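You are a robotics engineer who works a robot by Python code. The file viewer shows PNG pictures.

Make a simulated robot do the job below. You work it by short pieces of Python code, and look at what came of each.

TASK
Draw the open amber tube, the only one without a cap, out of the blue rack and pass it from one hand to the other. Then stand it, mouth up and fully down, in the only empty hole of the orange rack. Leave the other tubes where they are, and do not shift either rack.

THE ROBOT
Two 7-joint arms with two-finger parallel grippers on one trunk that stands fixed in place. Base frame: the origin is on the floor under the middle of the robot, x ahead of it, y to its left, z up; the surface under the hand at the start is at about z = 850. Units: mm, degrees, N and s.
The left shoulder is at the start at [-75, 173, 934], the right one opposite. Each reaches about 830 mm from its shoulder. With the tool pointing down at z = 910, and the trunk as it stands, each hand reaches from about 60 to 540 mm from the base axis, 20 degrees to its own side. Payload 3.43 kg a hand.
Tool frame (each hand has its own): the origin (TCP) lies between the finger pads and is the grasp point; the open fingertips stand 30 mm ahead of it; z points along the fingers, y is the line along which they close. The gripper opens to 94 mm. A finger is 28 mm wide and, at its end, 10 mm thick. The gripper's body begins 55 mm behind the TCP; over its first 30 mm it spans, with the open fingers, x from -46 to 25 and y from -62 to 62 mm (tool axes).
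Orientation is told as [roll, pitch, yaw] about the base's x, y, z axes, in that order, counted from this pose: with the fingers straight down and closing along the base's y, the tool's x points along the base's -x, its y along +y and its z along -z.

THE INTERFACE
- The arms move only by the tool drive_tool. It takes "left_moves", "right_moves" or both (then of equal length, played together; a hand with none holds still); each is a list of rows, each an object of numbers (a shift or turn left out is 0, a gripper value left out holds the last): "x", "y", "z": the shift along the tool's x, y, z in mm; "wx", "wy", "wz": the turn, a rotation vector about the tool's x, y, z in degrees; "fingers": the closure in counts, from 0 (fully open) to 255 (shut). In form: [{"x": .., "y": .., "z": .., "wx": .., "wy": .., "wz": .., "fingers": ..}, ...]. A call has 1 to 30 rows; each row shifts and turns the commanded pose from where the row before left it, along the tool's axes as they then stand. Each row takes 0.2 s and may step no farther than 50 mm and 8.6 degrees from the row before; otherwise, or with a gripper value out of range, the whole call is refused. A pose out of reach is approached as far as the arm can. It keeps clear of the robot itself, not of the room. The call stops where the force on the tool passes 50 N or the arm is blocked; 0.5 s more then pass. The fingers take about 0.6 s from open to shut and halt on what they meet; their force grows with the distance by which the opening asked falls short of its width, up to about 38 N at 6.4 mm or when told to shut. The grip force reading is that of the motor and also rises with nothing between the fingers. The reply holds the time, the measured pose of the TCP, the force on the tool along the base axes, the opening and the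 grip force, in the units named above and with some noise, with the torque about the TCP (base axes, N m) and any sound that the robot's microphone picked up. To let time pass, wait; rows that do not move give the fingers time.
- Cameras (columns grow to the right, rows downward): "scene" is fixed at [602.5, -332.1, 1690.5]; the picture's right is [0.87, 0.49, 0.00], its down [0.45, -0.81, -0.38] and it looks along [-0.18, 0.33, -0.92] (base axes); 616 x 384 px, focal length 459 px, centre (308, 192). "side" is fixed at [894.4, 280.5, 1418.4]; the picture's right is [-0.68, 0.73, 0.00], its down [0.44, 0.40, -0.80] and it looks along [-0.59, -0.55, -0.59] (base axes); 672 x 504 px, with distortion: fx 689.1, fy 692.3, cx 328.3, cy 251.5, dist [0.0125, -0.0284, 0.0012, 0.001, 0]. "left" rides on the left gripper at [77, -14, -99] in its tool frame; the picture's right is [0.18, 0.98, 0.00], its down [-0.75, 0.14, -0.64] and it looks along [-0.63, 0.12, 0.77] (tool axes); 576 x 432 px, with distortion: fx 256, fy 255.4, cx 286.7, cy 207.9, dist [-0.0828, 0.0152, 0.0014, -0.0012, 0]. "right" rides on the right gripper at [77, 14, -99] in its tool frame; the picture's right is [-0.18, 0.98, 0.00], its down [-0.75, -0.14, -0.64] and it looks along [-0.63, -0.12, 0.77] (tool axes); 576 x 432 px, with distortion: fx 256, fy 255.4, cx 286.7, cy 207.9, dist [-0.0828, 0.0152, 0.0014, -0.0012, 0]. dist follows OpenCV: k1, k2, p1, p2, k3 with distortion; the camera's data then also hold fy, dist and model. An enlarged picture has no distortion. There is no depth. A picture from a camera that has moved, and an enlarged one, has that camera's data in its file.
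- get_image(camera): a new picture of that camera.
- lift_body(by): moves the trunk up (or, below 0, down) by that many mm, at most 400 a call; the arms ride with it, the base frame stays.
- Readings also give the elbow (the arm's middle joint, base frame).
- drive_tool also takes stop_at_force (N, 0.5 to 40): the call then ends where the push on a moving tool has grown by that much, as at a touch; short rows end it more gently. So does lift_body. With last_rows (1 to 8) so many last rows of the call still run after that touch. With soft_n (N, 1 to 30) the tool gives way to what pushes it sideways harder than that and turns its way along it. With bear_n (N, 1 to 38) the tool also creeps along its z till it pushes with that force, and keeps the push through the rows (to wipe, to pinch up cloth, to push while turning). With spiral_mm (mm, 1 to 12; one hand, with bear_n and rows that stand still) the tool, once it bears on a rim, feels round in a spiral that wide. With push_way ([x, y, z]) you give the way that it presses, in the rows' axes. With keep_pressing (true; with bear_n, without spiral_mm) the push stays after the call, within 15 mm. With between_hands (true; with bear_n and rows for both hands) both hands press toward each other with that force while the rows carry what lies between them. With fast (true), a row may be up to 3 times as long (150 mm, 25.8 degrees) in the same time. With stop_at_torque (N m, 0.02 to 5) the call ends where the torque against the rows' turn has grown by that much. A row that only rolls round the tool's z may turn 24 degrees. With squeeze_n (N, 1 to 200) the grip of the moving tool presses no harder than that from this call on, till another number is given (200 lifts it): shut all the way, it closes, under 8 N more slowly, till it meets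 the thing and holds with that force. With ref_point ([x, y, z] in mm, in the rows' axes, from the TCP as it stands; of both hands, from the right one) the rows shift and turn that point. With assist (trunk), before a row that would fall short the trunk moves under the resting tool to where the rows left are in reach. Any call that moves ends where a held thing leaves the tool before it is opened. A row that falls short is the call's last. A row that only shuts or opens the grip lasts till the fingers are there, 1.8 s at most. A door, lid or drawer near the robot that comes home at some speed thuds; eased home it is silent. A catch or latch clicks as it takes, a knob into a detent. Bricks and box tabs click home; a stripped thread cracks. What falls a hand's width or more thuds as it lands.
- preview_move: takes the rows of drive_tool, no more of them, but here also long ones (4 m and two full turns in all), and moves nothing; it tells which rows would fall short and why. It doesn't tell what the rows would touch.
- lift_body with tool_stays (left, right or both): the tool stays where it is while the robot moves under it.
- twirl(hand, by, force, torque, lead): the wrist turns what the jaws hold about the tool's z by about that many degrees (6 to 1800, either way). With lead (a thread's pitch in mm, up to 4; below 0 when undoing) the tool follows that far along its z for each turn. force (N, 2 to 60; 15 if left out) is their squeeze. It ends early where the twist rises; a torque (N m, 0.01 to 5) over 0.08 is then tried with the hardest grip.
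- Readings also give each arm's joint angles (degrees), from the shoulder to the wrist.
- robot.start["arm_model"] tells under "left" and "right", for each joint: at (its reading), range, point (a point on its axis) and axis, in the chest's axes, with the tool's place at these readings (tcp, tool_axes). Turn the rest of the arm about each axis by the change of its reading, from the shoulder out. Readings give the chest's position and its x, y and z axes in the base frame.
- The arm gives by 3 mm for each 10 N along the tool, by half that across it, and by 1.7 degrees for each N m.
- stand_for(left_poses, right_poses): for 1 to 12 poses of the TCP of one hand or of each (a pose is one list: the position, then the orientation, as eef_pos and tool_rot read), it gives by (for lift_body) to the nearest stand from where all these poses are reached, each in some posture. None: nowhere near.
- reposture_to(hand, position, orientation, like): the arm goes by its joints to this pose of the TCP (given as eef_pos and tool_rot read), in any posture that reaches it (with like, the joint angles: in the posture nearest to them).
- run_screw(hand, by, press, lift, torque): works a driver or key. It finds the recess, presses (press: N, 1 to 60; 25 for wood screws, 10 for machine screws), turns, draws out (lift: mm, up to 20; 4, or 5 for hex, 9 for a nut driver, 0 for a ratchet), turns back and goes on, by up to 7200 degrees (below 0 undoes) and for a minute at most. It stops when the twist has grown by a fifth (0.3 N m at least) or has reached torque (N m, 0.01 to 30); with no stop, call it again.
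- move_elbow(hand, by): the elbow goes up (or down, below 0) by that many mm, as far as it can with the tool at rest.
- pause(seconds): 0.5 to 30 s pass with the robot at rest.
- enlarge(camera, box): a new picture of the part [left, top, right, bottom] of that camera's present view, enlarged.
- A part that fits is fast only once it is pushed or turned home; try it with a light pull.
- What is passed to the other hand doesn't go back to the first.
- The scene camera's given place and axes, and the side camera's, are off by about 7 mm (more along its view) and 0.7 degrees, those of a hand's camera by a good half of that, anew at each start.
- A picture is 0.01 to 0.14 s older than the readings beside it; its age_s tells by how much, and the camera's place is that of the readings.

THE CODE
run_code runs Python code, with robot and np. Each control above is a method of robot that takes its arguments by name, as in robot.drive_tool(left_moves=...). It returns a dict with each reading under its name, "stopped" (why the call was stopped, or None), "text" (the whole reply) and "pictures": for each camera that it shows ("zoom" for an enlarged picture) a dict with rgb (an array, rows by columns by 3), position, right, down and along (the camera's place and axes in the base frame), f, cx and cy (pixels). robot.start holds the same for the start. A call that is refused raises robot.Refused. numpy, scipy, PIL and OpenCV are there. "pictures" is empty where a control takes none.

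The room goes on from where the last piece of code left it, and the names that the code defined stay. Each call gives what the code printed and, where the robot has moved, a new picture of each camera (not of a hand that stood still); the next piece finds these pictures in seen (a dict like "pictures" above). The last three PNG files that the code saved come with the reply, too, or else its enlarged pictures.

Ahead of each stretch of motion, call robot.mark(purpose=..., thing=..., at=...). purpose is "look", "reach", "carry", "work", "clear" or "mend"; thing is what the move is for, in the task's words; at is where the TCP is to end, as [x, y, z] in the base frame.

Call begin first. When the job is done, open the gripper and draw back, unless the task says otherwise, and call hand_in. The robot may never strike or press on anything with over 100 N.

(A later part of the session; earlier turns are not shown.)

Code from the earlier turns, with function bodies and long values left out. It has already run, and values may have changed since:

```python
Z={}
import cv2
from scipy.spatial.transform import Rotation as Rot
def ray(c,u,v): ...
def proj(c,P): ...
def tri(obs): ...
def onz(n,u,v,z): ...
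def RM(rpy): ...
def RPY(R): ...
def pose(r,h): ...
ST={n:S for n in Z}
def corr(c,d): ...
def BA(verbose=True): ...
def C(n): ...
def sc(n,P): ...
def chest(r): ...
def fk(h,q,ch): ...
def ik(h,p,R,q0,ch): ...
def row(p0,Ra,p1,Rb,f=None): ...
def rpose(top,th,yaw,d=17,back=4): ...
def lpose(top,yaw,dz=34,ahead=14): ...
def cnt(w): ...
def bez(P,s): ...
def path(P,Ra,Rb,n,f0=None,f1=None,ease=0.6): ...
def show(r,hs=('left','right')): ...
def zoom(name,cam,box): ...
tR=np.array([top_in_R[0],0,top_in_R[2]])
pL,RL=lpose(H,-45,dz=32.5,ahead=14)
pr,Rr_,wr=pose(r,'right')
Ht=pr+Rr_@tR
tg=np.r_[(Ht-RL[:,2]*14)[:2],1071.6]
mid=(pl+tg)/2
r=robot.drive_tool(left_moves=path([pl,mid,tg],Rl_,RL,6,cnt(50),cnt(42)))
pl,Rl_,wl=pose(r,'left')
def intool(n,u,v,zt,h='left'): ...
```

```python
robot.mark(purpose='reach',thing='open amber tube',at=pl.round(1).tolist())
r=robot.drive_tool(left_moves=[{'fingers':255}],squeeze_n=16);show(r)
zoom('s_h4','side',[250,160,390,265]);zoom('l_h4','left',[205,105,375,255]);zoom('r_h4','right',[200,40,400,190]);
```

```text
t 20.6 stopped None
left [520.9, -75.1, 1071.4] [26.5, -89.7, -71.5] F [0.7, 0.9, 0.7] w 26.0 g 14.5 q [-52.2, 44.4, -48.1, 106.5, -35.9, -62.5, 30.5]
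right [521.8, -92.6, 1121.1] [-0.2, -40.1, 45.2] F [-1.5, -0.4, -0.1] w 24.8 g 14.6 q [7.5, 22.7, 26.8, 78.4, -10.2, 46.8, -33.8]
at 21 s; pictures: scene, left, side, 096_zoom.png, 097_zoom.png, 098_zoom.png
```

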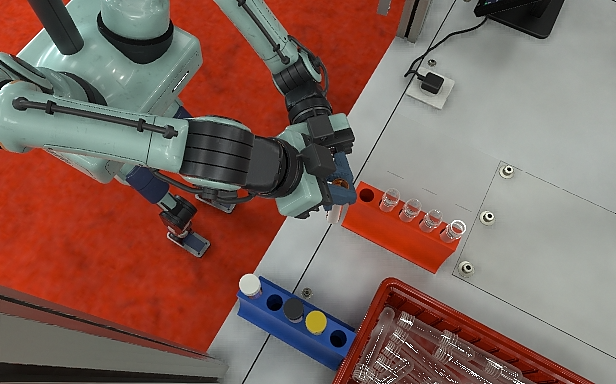

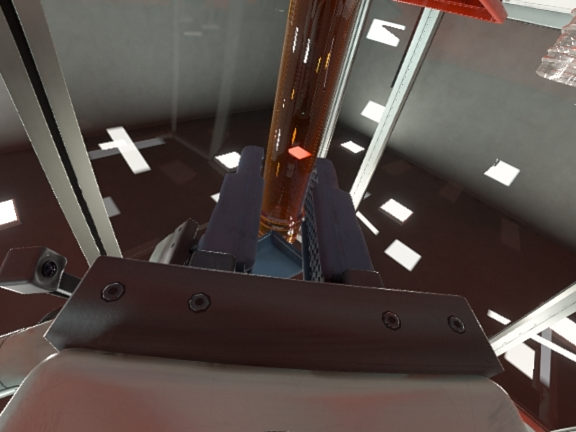

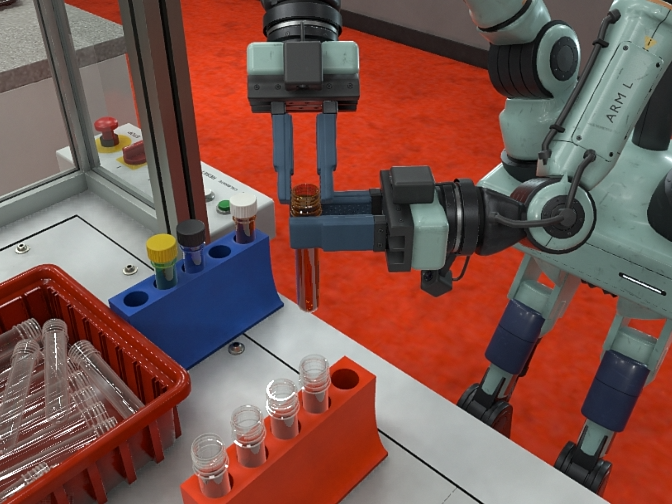

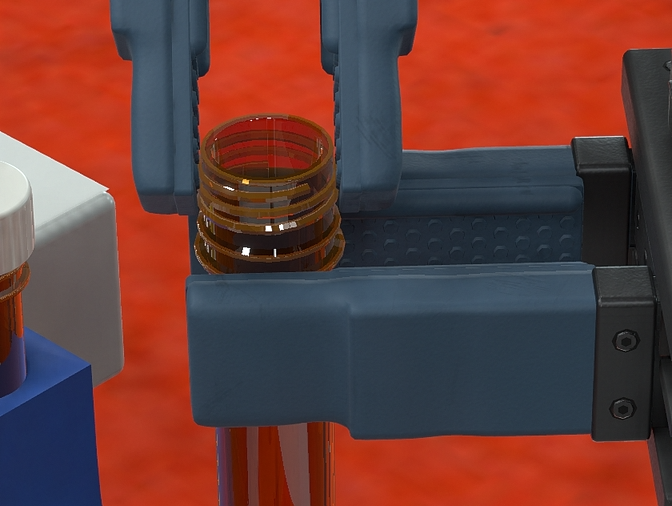

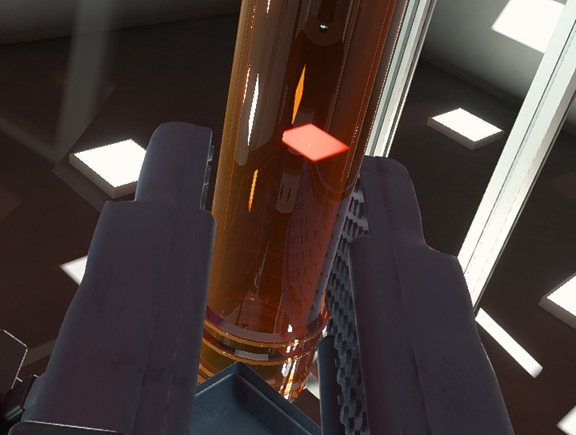

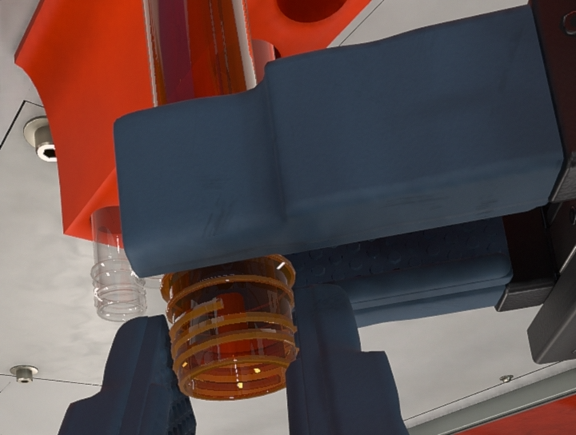

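```python
pr,Rr_,wr=pose(r,'right');tg=np.array([455,-170,1185.])
robot.mark(purpose='clear',thing='open amber tube',at=tg.tolist())
rows=[{'fingers':cnt(46)}]+path([pr,pr-Rr_[:,2]*55,tg],Rr_,Rr_,7)
r=robot.drive_tool(right_moves=rows);show(r)
zoom('s_h5','side',[190,165,410,330]);zoom('c_h5','scene',[290,150,400,235]);zoom('r_h5','right',[170,0,410,180]);
```

```text
t 23.0 stopped None
left [520.8, -75.3, 1071.4] [25.4, -89.7, -70.2] F [0.2, 0.0, 0.5] w 25.9 g 14.2 q [-52.2, 44.4, -48.1, 106.5, -35.9, -62.5, 30.5]
right [455.2, -169.4, 1185.3] [-0.2, -40.1, 45.2] F [-0.5, 0.7, -1.0] w 45.8 g 0.2 q [19.3, 6.9, 28.0, 83.2, 3.7, 56.7, -46.2]
at 23 s; pictures: scene, right, side, 101_zoom.png, 102_zoom.png, 103_zoom.png
```

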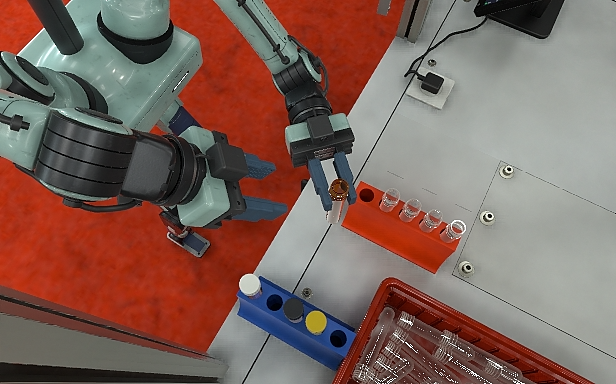

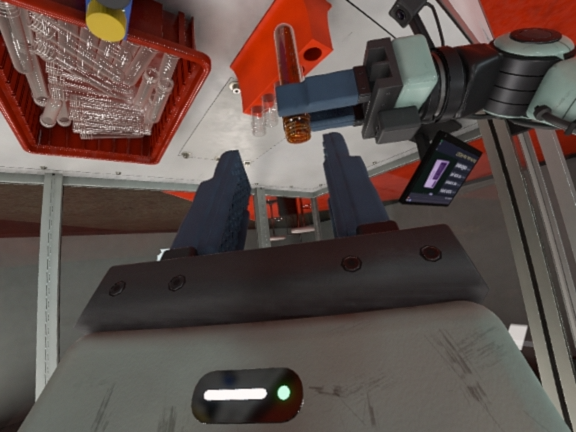

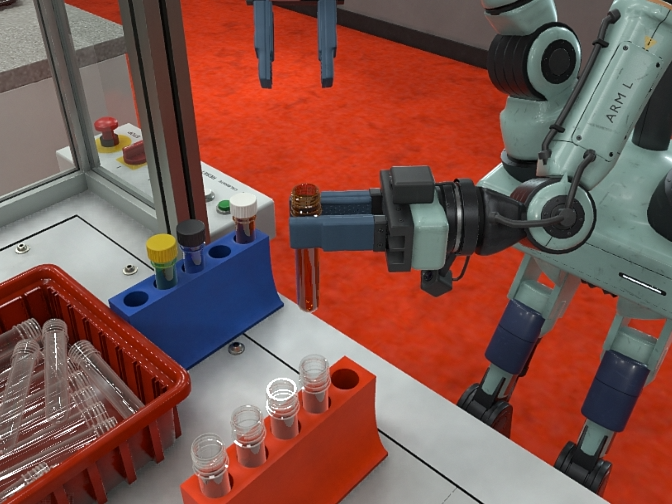

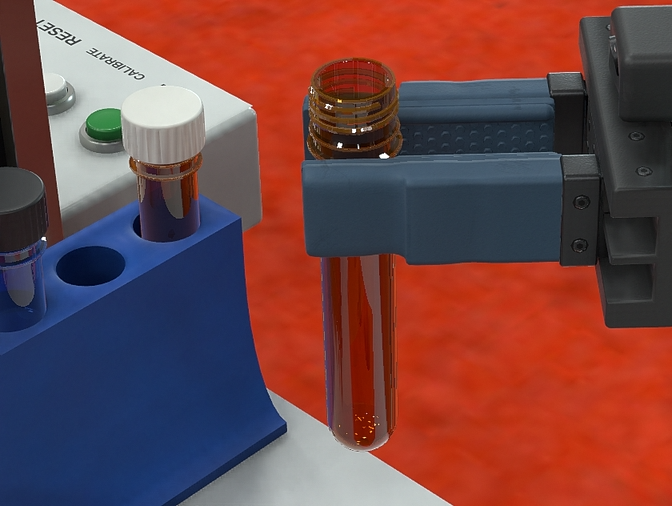

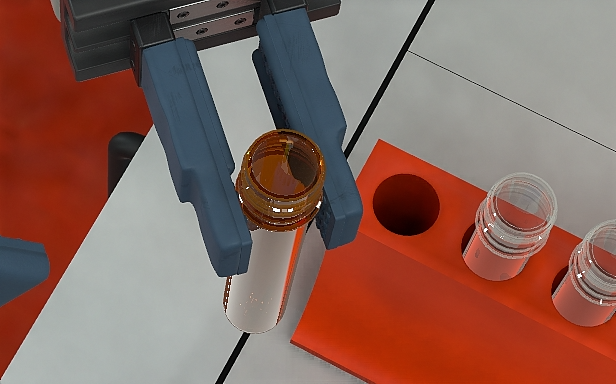

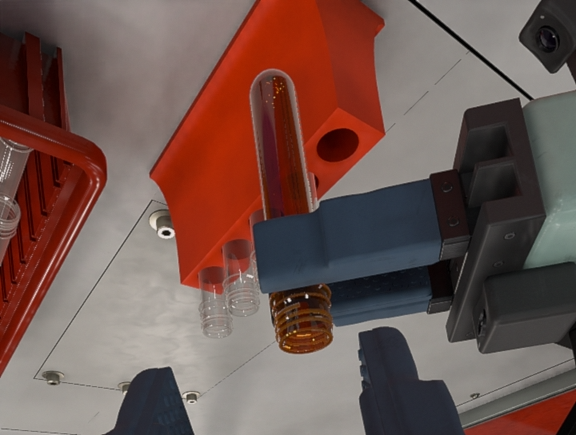

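```python
T,e=tri([(C('s_h5'),354,80),(C('c_h5'),286,165)]);print('top',T,e)
B,e=tri([(C('s_h5'),362,419),(C('c_h5'),252.5,303)]);print('bot',B,e)
Hh,e=tri([(C('s_or'),502,162),(C('c_h5'),406,205)]);print('hole',Hh,e)
print('corner',tri([(C('s_h5'),303,160),(C('c_h5'),334,214)]))
ax=(T-B)/np.linalg.norm(T-B);print(np.degrees(ax[:2]),np.linalg.norm(T-B))
pl,Rl_,wl=pose(r,'left');tL=Rl_.T@(T-pl);bL=Rl_.T@(B-pl);print(tL,bL)
print(proj(C('r_h5'),T),proj(C('r_h5'),B),proj(C('r_h5'),Hh))
print(r['left_elbow'])
```

```text
top [ 530.   -85.7 1105.5] [0.3, 0.3]
bot [528.6 -86.8 977.2] [0.4, 0.4]
hole [558.7 -12.  947. ] [0.0, 0.0]
corner (array([ 549.3,  -86.5, 1087.7]), [0.6, 0.6])
[0.62514707 0.49118698] 128.31235326343284
[-34.16708461  -0.82024026  13.69479957] [94.12822069 -2.87540021 14.08332853]
[305.2992989  342.90074404] [271.48793114  91.53258663] [336.0567396  142.36769928]
[157.1, 80.3, 1276.5]
at 23 s; pictures: none, as the robot has not moved
```

```python
HOLE=np.array([558.7,-12.0,947.6])
rv=np.cross(ax,[0,0,1]);Rc=Rot.from_rotvec(rv*0.9).as_matrix()
Rp=Rot.from_euler('z',25,degrees=True).as_matrix()@Rc@Rl_
tg=HOLE+[0,0,11.4+9]-Rp@bL
rows=path([pl,np.r_[pl[:2]*0.3+tg[:2]*0.7,pl[2]+3],tg],Rl_,Rp,9)
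pv=robot.preview_move(left_moves=rows+[row(tg,Rp,tg-[0,0,103],Rp)]);print(pv['text'],tg)
if 'every row' in pv['text']:
    robot.mark(purpose='carry',thing='open amber tube',at=tg.round(1).tolist())
    r=robot.drive_tool(left_moves=rows);show(r,['left'])
    zoom('s_i1','side',[240,230,560,410]);zoom('c_i1','scene',[320,135,430,215]);zoom('r_i1','right',[240,20,420,160]);
```

```text
every row is in reach [ 546.2394733    -5.92356383 1062.20478861]
t 25.1 stopped None
left [544.5, -3.8, 1063.0] [65.0, -89.3, -85.1] F [0.0, 0.0, 0.2] w 25.9 g 14.6 q [-57.6, 46.6, -53.1, 111.6, -6.9, -56.2, 17.7]
at 25 s; pictures: scene, left, side, 107_zoom.png, 108_zoom.png, 109_zoom.png
```

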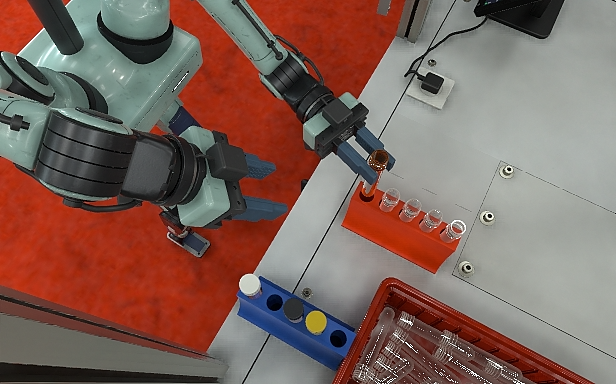

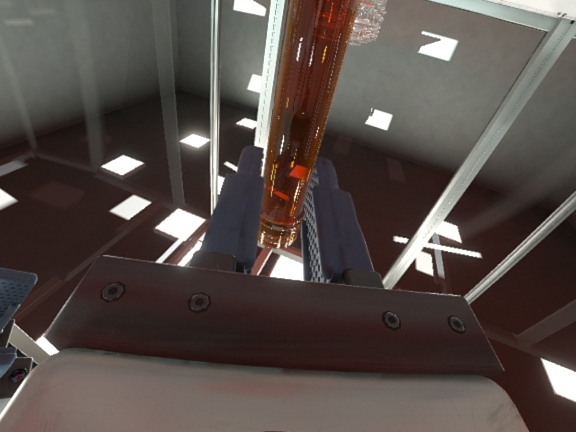

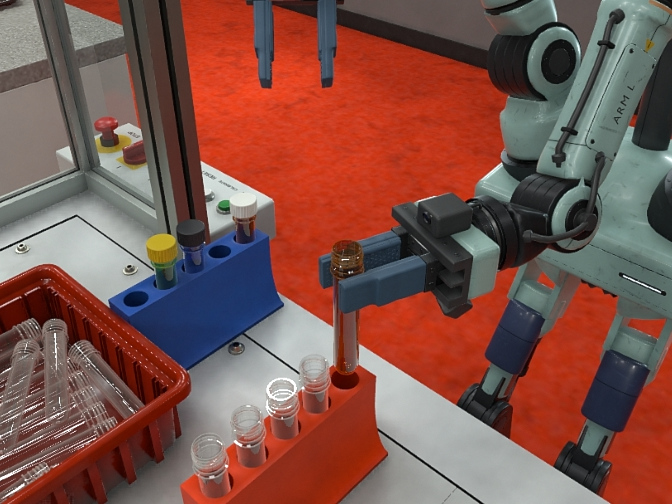

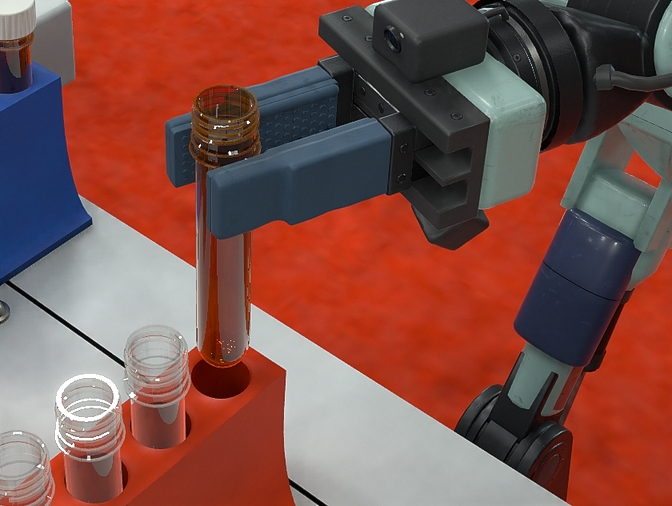

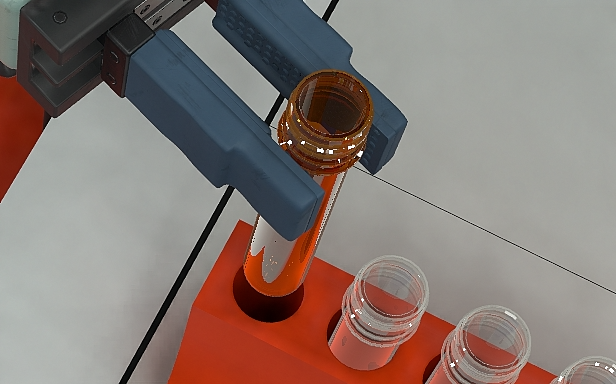

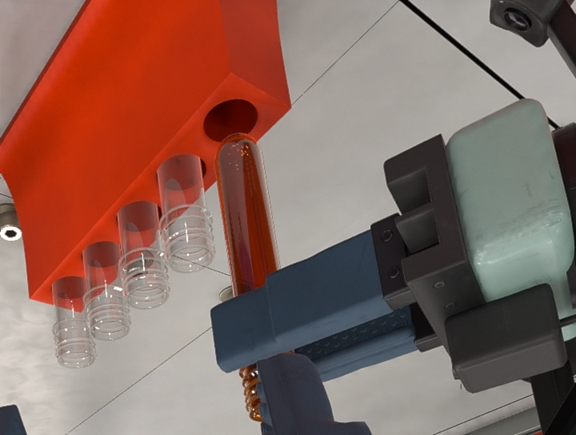

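```python
T,e=tri([(C('s_i1'),225,104),(C('c_i1'),333,105)]);print('top',T,e)
B,e=tri([(C('s_i1'),223.5,342),(C('c_i1'),273,267)]);print('bot',B,e)
Hh,e=tri([(C('s_i1'),221,377),(C('c_i1'),268,289)]);print('hole',Hh,e)
print(proj(C('r_i1'),B),proj(C('r_i1'),Hh))
pl,Rl_,wl=pose(r,'left');print(Rl_.T@(T-pl),Rl_.T@(B-pl),Rot.from_matrix(Rl_@Rp.T).as_rotvec(degrees=True))
print('cam',pl+Rl_@[77,-14,-99])
zoom('s_i2','side',[290,325,402,409]);zoom('c_i2','scene',[320,146,422,210]);zoom('r_i2','right',[360,0,480,90])
for n in ('s_i2','c_i2'):print(proj(C(n),T),proj(C(n),B),proj(C(n),Hh))
```

```text
top [ 558.6  -12.  1095.4] [0.0, 0.0]
bot [557.5 -11.9 967.3] [0.1, 0.1]
hole [558.6 -11.7 946.7] [0.2, 0.2]
[235.70507365 153.10598025] [228.47354551 116.87043319]
[-32.51210915  -2.49559255  15.89165744] [95.58069583 -4.19809158 15.48569056] [-0.15372026  0.17555558 -0.30062661]
cam [446.63826667  18.0100937  986.36188309]
[ 341.98039763 -452.8425614 ] [336.95826629 226.73295586] [331.64059478 325.83048493]
[363.06805078  64.76892672] [288.09567015 267.14959624] [282.32903786 295.56115491]
at 25 s; pictures: 111_zoom.png, 112_zoom.png, 113_zoom.png
```

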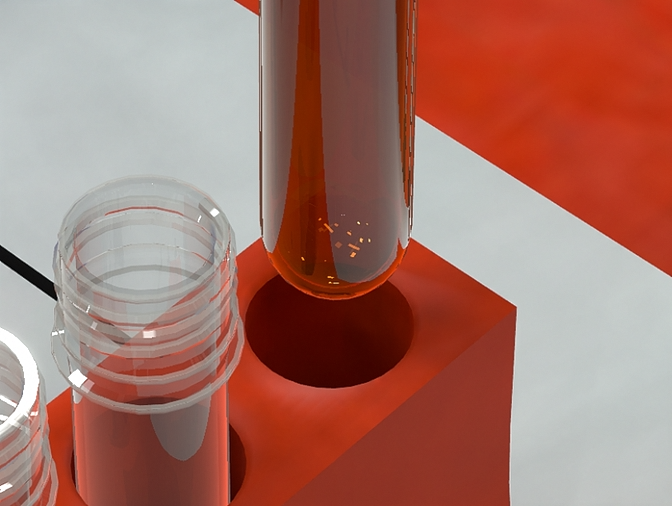

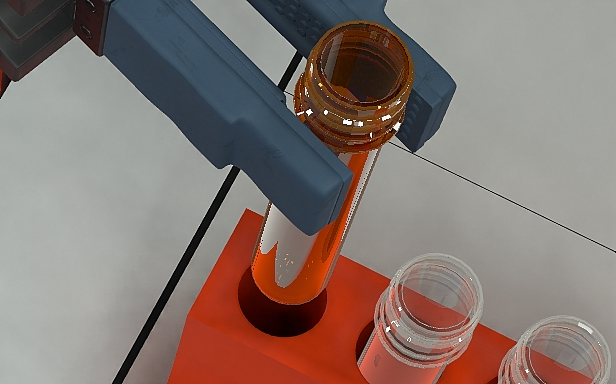

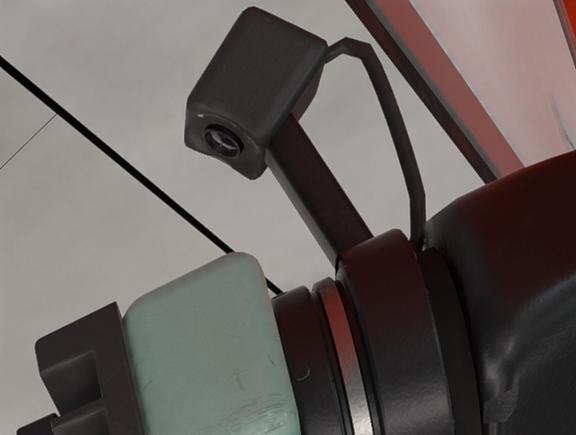

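```python
p_above=pl.copy()
robot.mark(purpose='carry',thing='open amber tube',at=(pl-[0,0,99.5]).round(1).tolist())
r=robot.drive_tool(left_moves=path([pl,pl+[0.3,0.1,-55]],Rp,Rp,11,ease=0),stop_at_force=3);show(r,['left'])
zoom('s_i3','side',[270,280,440,408]);zoom('c_i3','scene',[320,150,422,214]);
for n in ('s_i3','c_i3'):print(proj(C(n),[558.6,-11.8,1040.4]))
```

```text
t 27.8 stopped None
left [544.1, -5.9, 1008.5] [63.1, -89.2, -83.3] F [-0.3, -0.5, 0.5] w 25.9 g 14.2 q [-53.2, 54.1, -50.3, 111.8, -3.7, -63.8, 18.6]
[301.96521263  86.45028077]
[329.73653528 136.19411173]
at 28 s; pictures: scene, left, side, 115_zoom.png, 116_zoom.png
```

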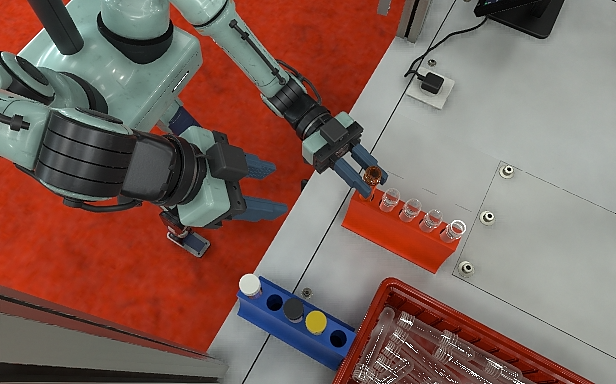

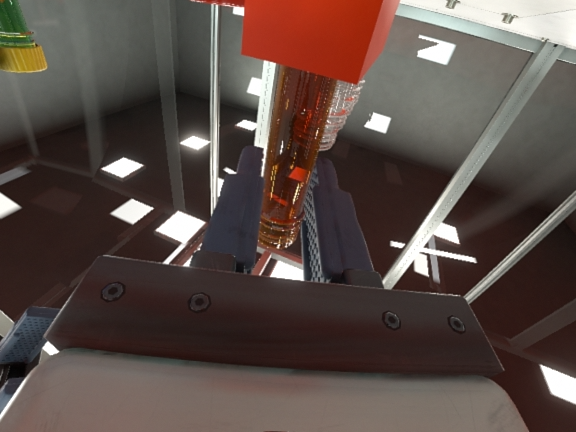

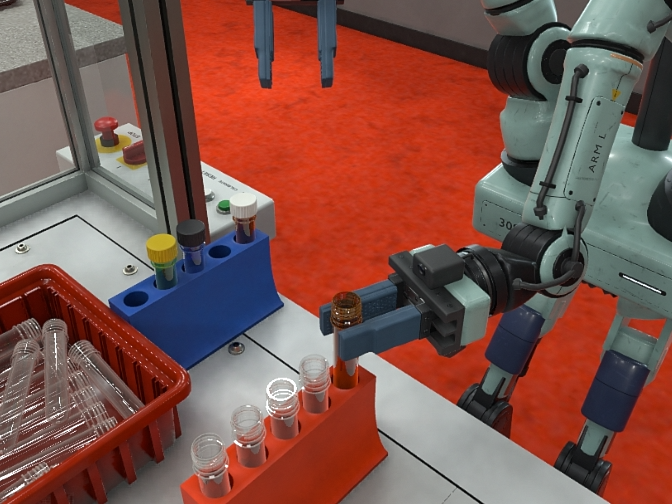

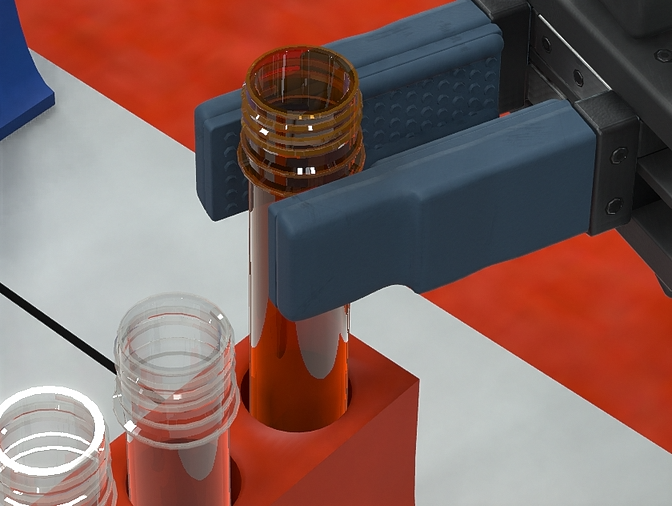

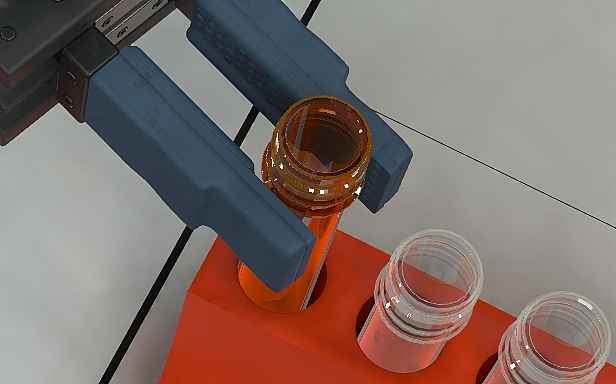

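```python
T,e=tri([(C('s_i3'),302,82),(C('c_i3'),325,137)]);print(T,e)
pl,Rl_,wl=pose(r,'left');dxy=np.array([558.7,-11.9])-T[:2];dz=T[2]-995.6
a=pl+np.r_[dxy,-15];b=pl+np.r_[dxy,-dz+4];c=pl+np.r_[dxy,-dz-2]
rows=path([pl,a],Rp,Rp,3,ease=0)+path([a,b],Rp,Rp,6,ease=0)+path([b,c],Rp,Rp,8,ease=0)
robot.mark(purpose='carry',thing='open amber tube',at=(pl+np.r_[dxy,-dz]).round(1).tolist())
r=robot.drive_tool(left_moves=rows,stop_at_force=2.5);show(r,['left']);print(r['left_torque'],pl[2]-dz)
zoom('s_i4','side',[270,310,440,438]);zoom('c_i4','scene',[320,155,422,219]);zoom('l_i4','left',[190,90,390,260]);
```

```text
[ 557.6  -12.6 1040.6] [0.0, 0.0]
t 31.6 stopped stopped in row 17 (left hand): the force on the tool changed by as much as was asked; the commanded pose now lies on the row's line, as far along as the tool got
left [544.5, -5.6, 963.5] [67.9, -89.2, -88.1] F [0.4, -0.3, 0.7] w 25.9 g 14.5 q [-49.5, 60.7, -48.2, 110.1, -1.2, -68.9, 19.4]
[-0.03, -0.04, 0.02] 963.5000000000001
at 32 s; pictures: scene, left, side, 119_zoom.png, 120_zoom.png, 121_zoom.png
```

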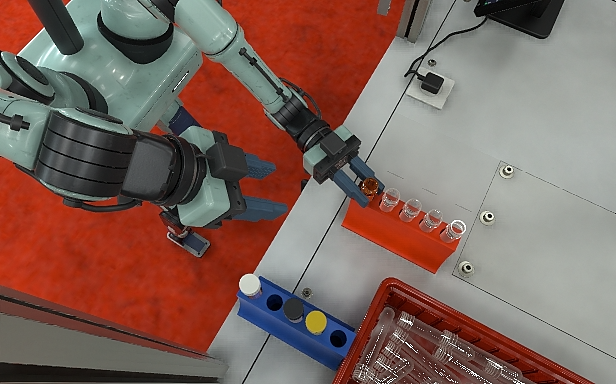

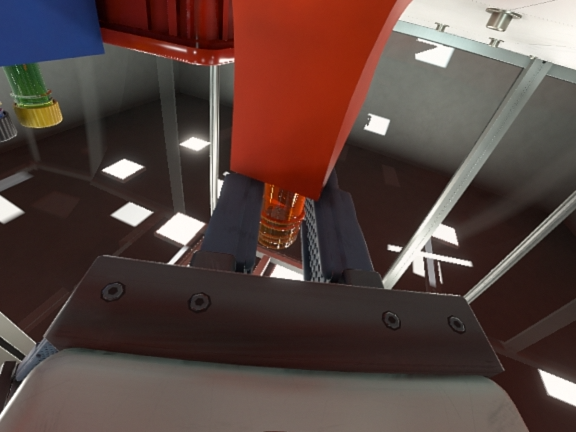

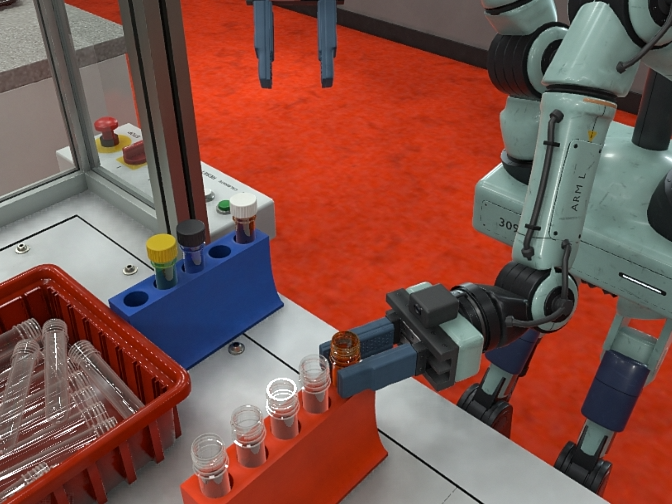

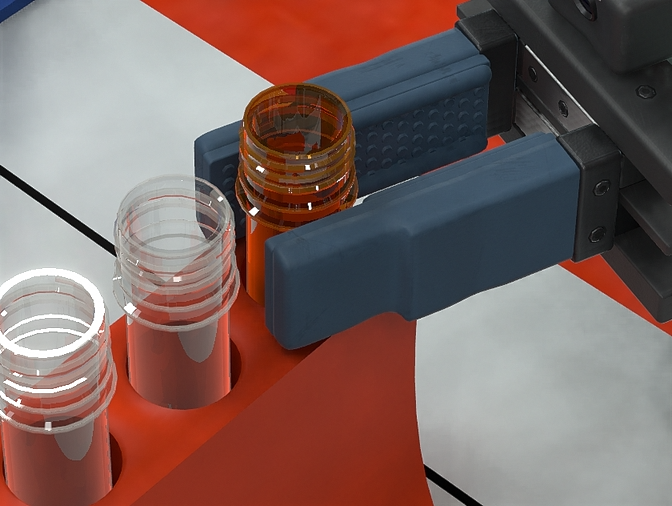

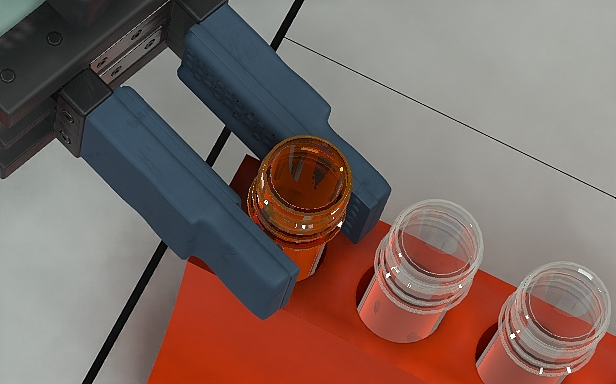

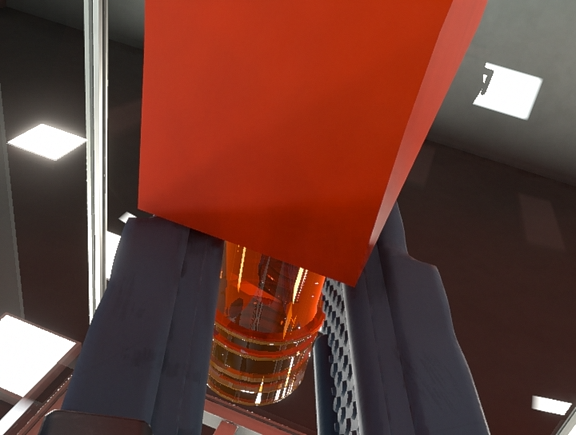

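```python
print(tri([(C('s_i4'),297,120),(C('c_i4'),311,175)]),tri([(C('s_i4'),173,215),(C('c_i4'),440,239)]))
pl,Rl_,wl=pose(r,'left');tg=pl-Rp[:,2]*95+[0,0,95]
rows=[{'fingers':cnt(42)}]+path([pl,pl-Rp[:,2]*60+[0,0,25],tg],Rp,Rp,8)
for i,f in ((5,cnt(60)),(6,cnt(80)),(7,0)): rows[i]['fingers']=f
rr=[{} for _ in rows]
for i,f in ((5,cnt(60)),(6,cnt(80)),(7,0)): rr[i]['fingers']=f
robot.mark(purpose='clear',thing='open amber tube',at=tg.round(1).tolist())
r=robot.drive_tool(left_moves=rows,right_moves=[dict(x=0,**k) for k in rr]);show(r)
zoom('s_e1','side',[170,320,400,504]);zoom('c_e1','scene',[330,170,490,280]);zoom('s_e2','side',[90,170,300,380]);
```

```text
(array([559.9, -11.6, 997. ]), [0.1, 0.1]) (array([599. , -11.9, 996.8]), [0.2, 0.2])
t 34.2 stopped None
left [457.3, 27.7, 1058.0] [56.7, -89.3, -76.9] F [0.1, -0.4, 0.0] w 93.4 g 0.0 q [-65.7, 38.4, -58.6, 132.9, -7.6, -67.8, 13.4]
right [455.6, -169.3, 1185.2] [-0.1, -40.1, 45.1] F [-0.5, -0.7, -0.2] w 93.5 g 0.0 q [19.3, 7.0, 28.0, 83.3, 3.8, 56.7, -46.3]
at 34 s; pictures: scene, right, left, side, 124_zoom.png, 125_zoom.png, 126_zoom.png
```

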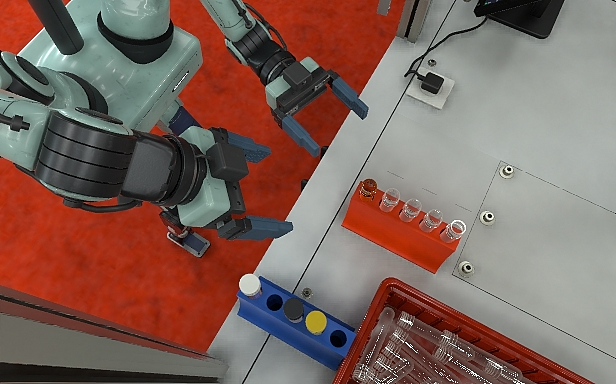

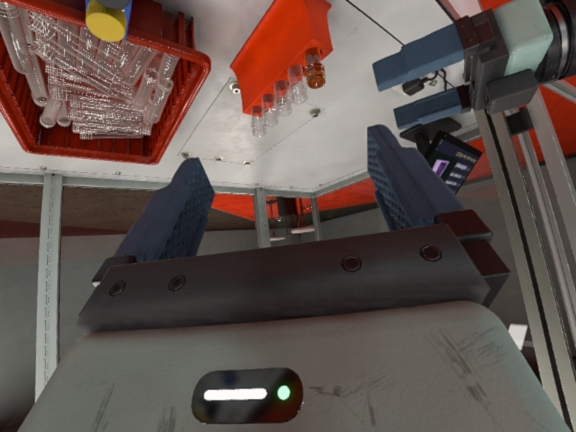

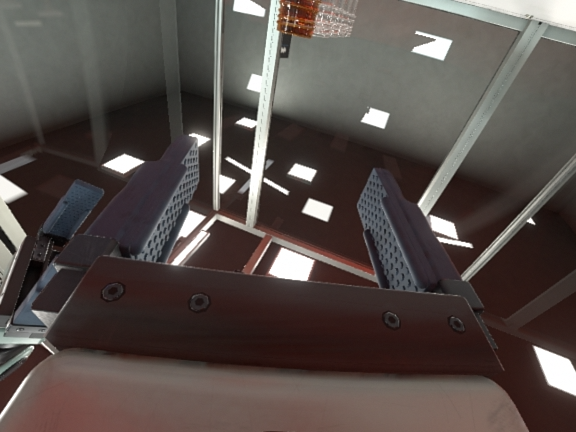

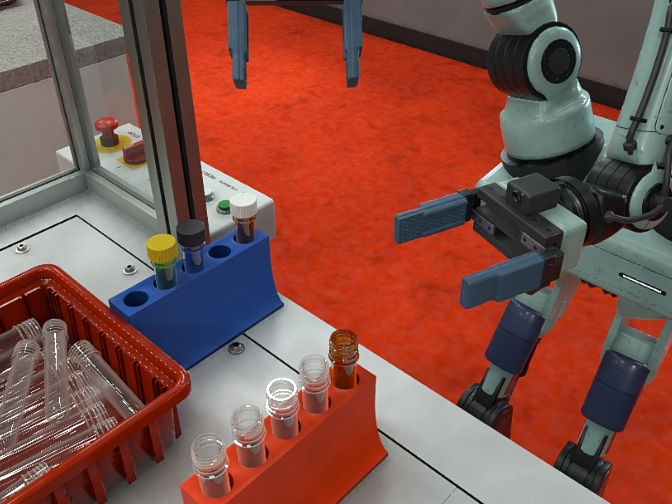

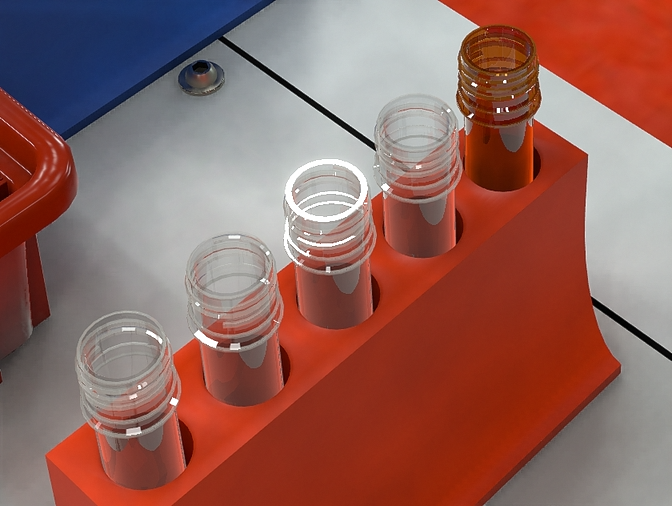

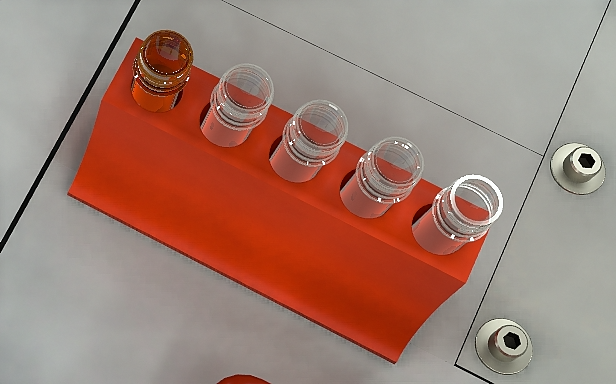

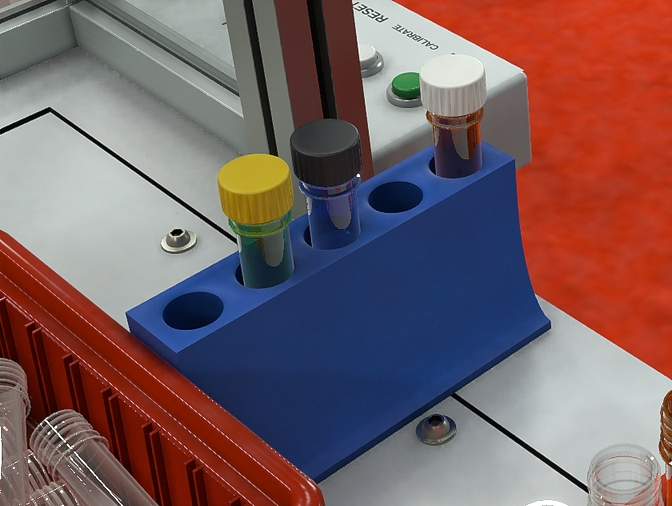

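```python
print('amber',tri([(C('s_e1'),498,51),(C('c_e1'),168,54)]),'neighbour',tri([(C('s_e1'),417,122),(C('c_e1'),247,88)]))
for a,b,box in (('s_blue','s_e2',(280,130,560,470)),('c_or','c_e1',(50,150,500,380))):
    g=[np.float32(Z[n]['rgb'][box[1]:box[3],box[0]:box[2]].mean(2)) for n in (a,b)];print(a,cv2.phaseCorrelate(*g))
```

```text
amber (array([558.5, -14.6, 996.1]), [0.1, 0.1]) neighbour (array([598.4, -12.2, 995.9]), [0.1, 0.1])
s_blue ((-0.48132711814204754, 0.16771207461377458), 0.9590253673953775)
c_or ((0.02668069423344832, 0.017097789722598122), 0.9767782928325511)
at 34 s; pictures: none, as the robot has not moved
```

Request:
hand_in()

```text
Handed in.
```

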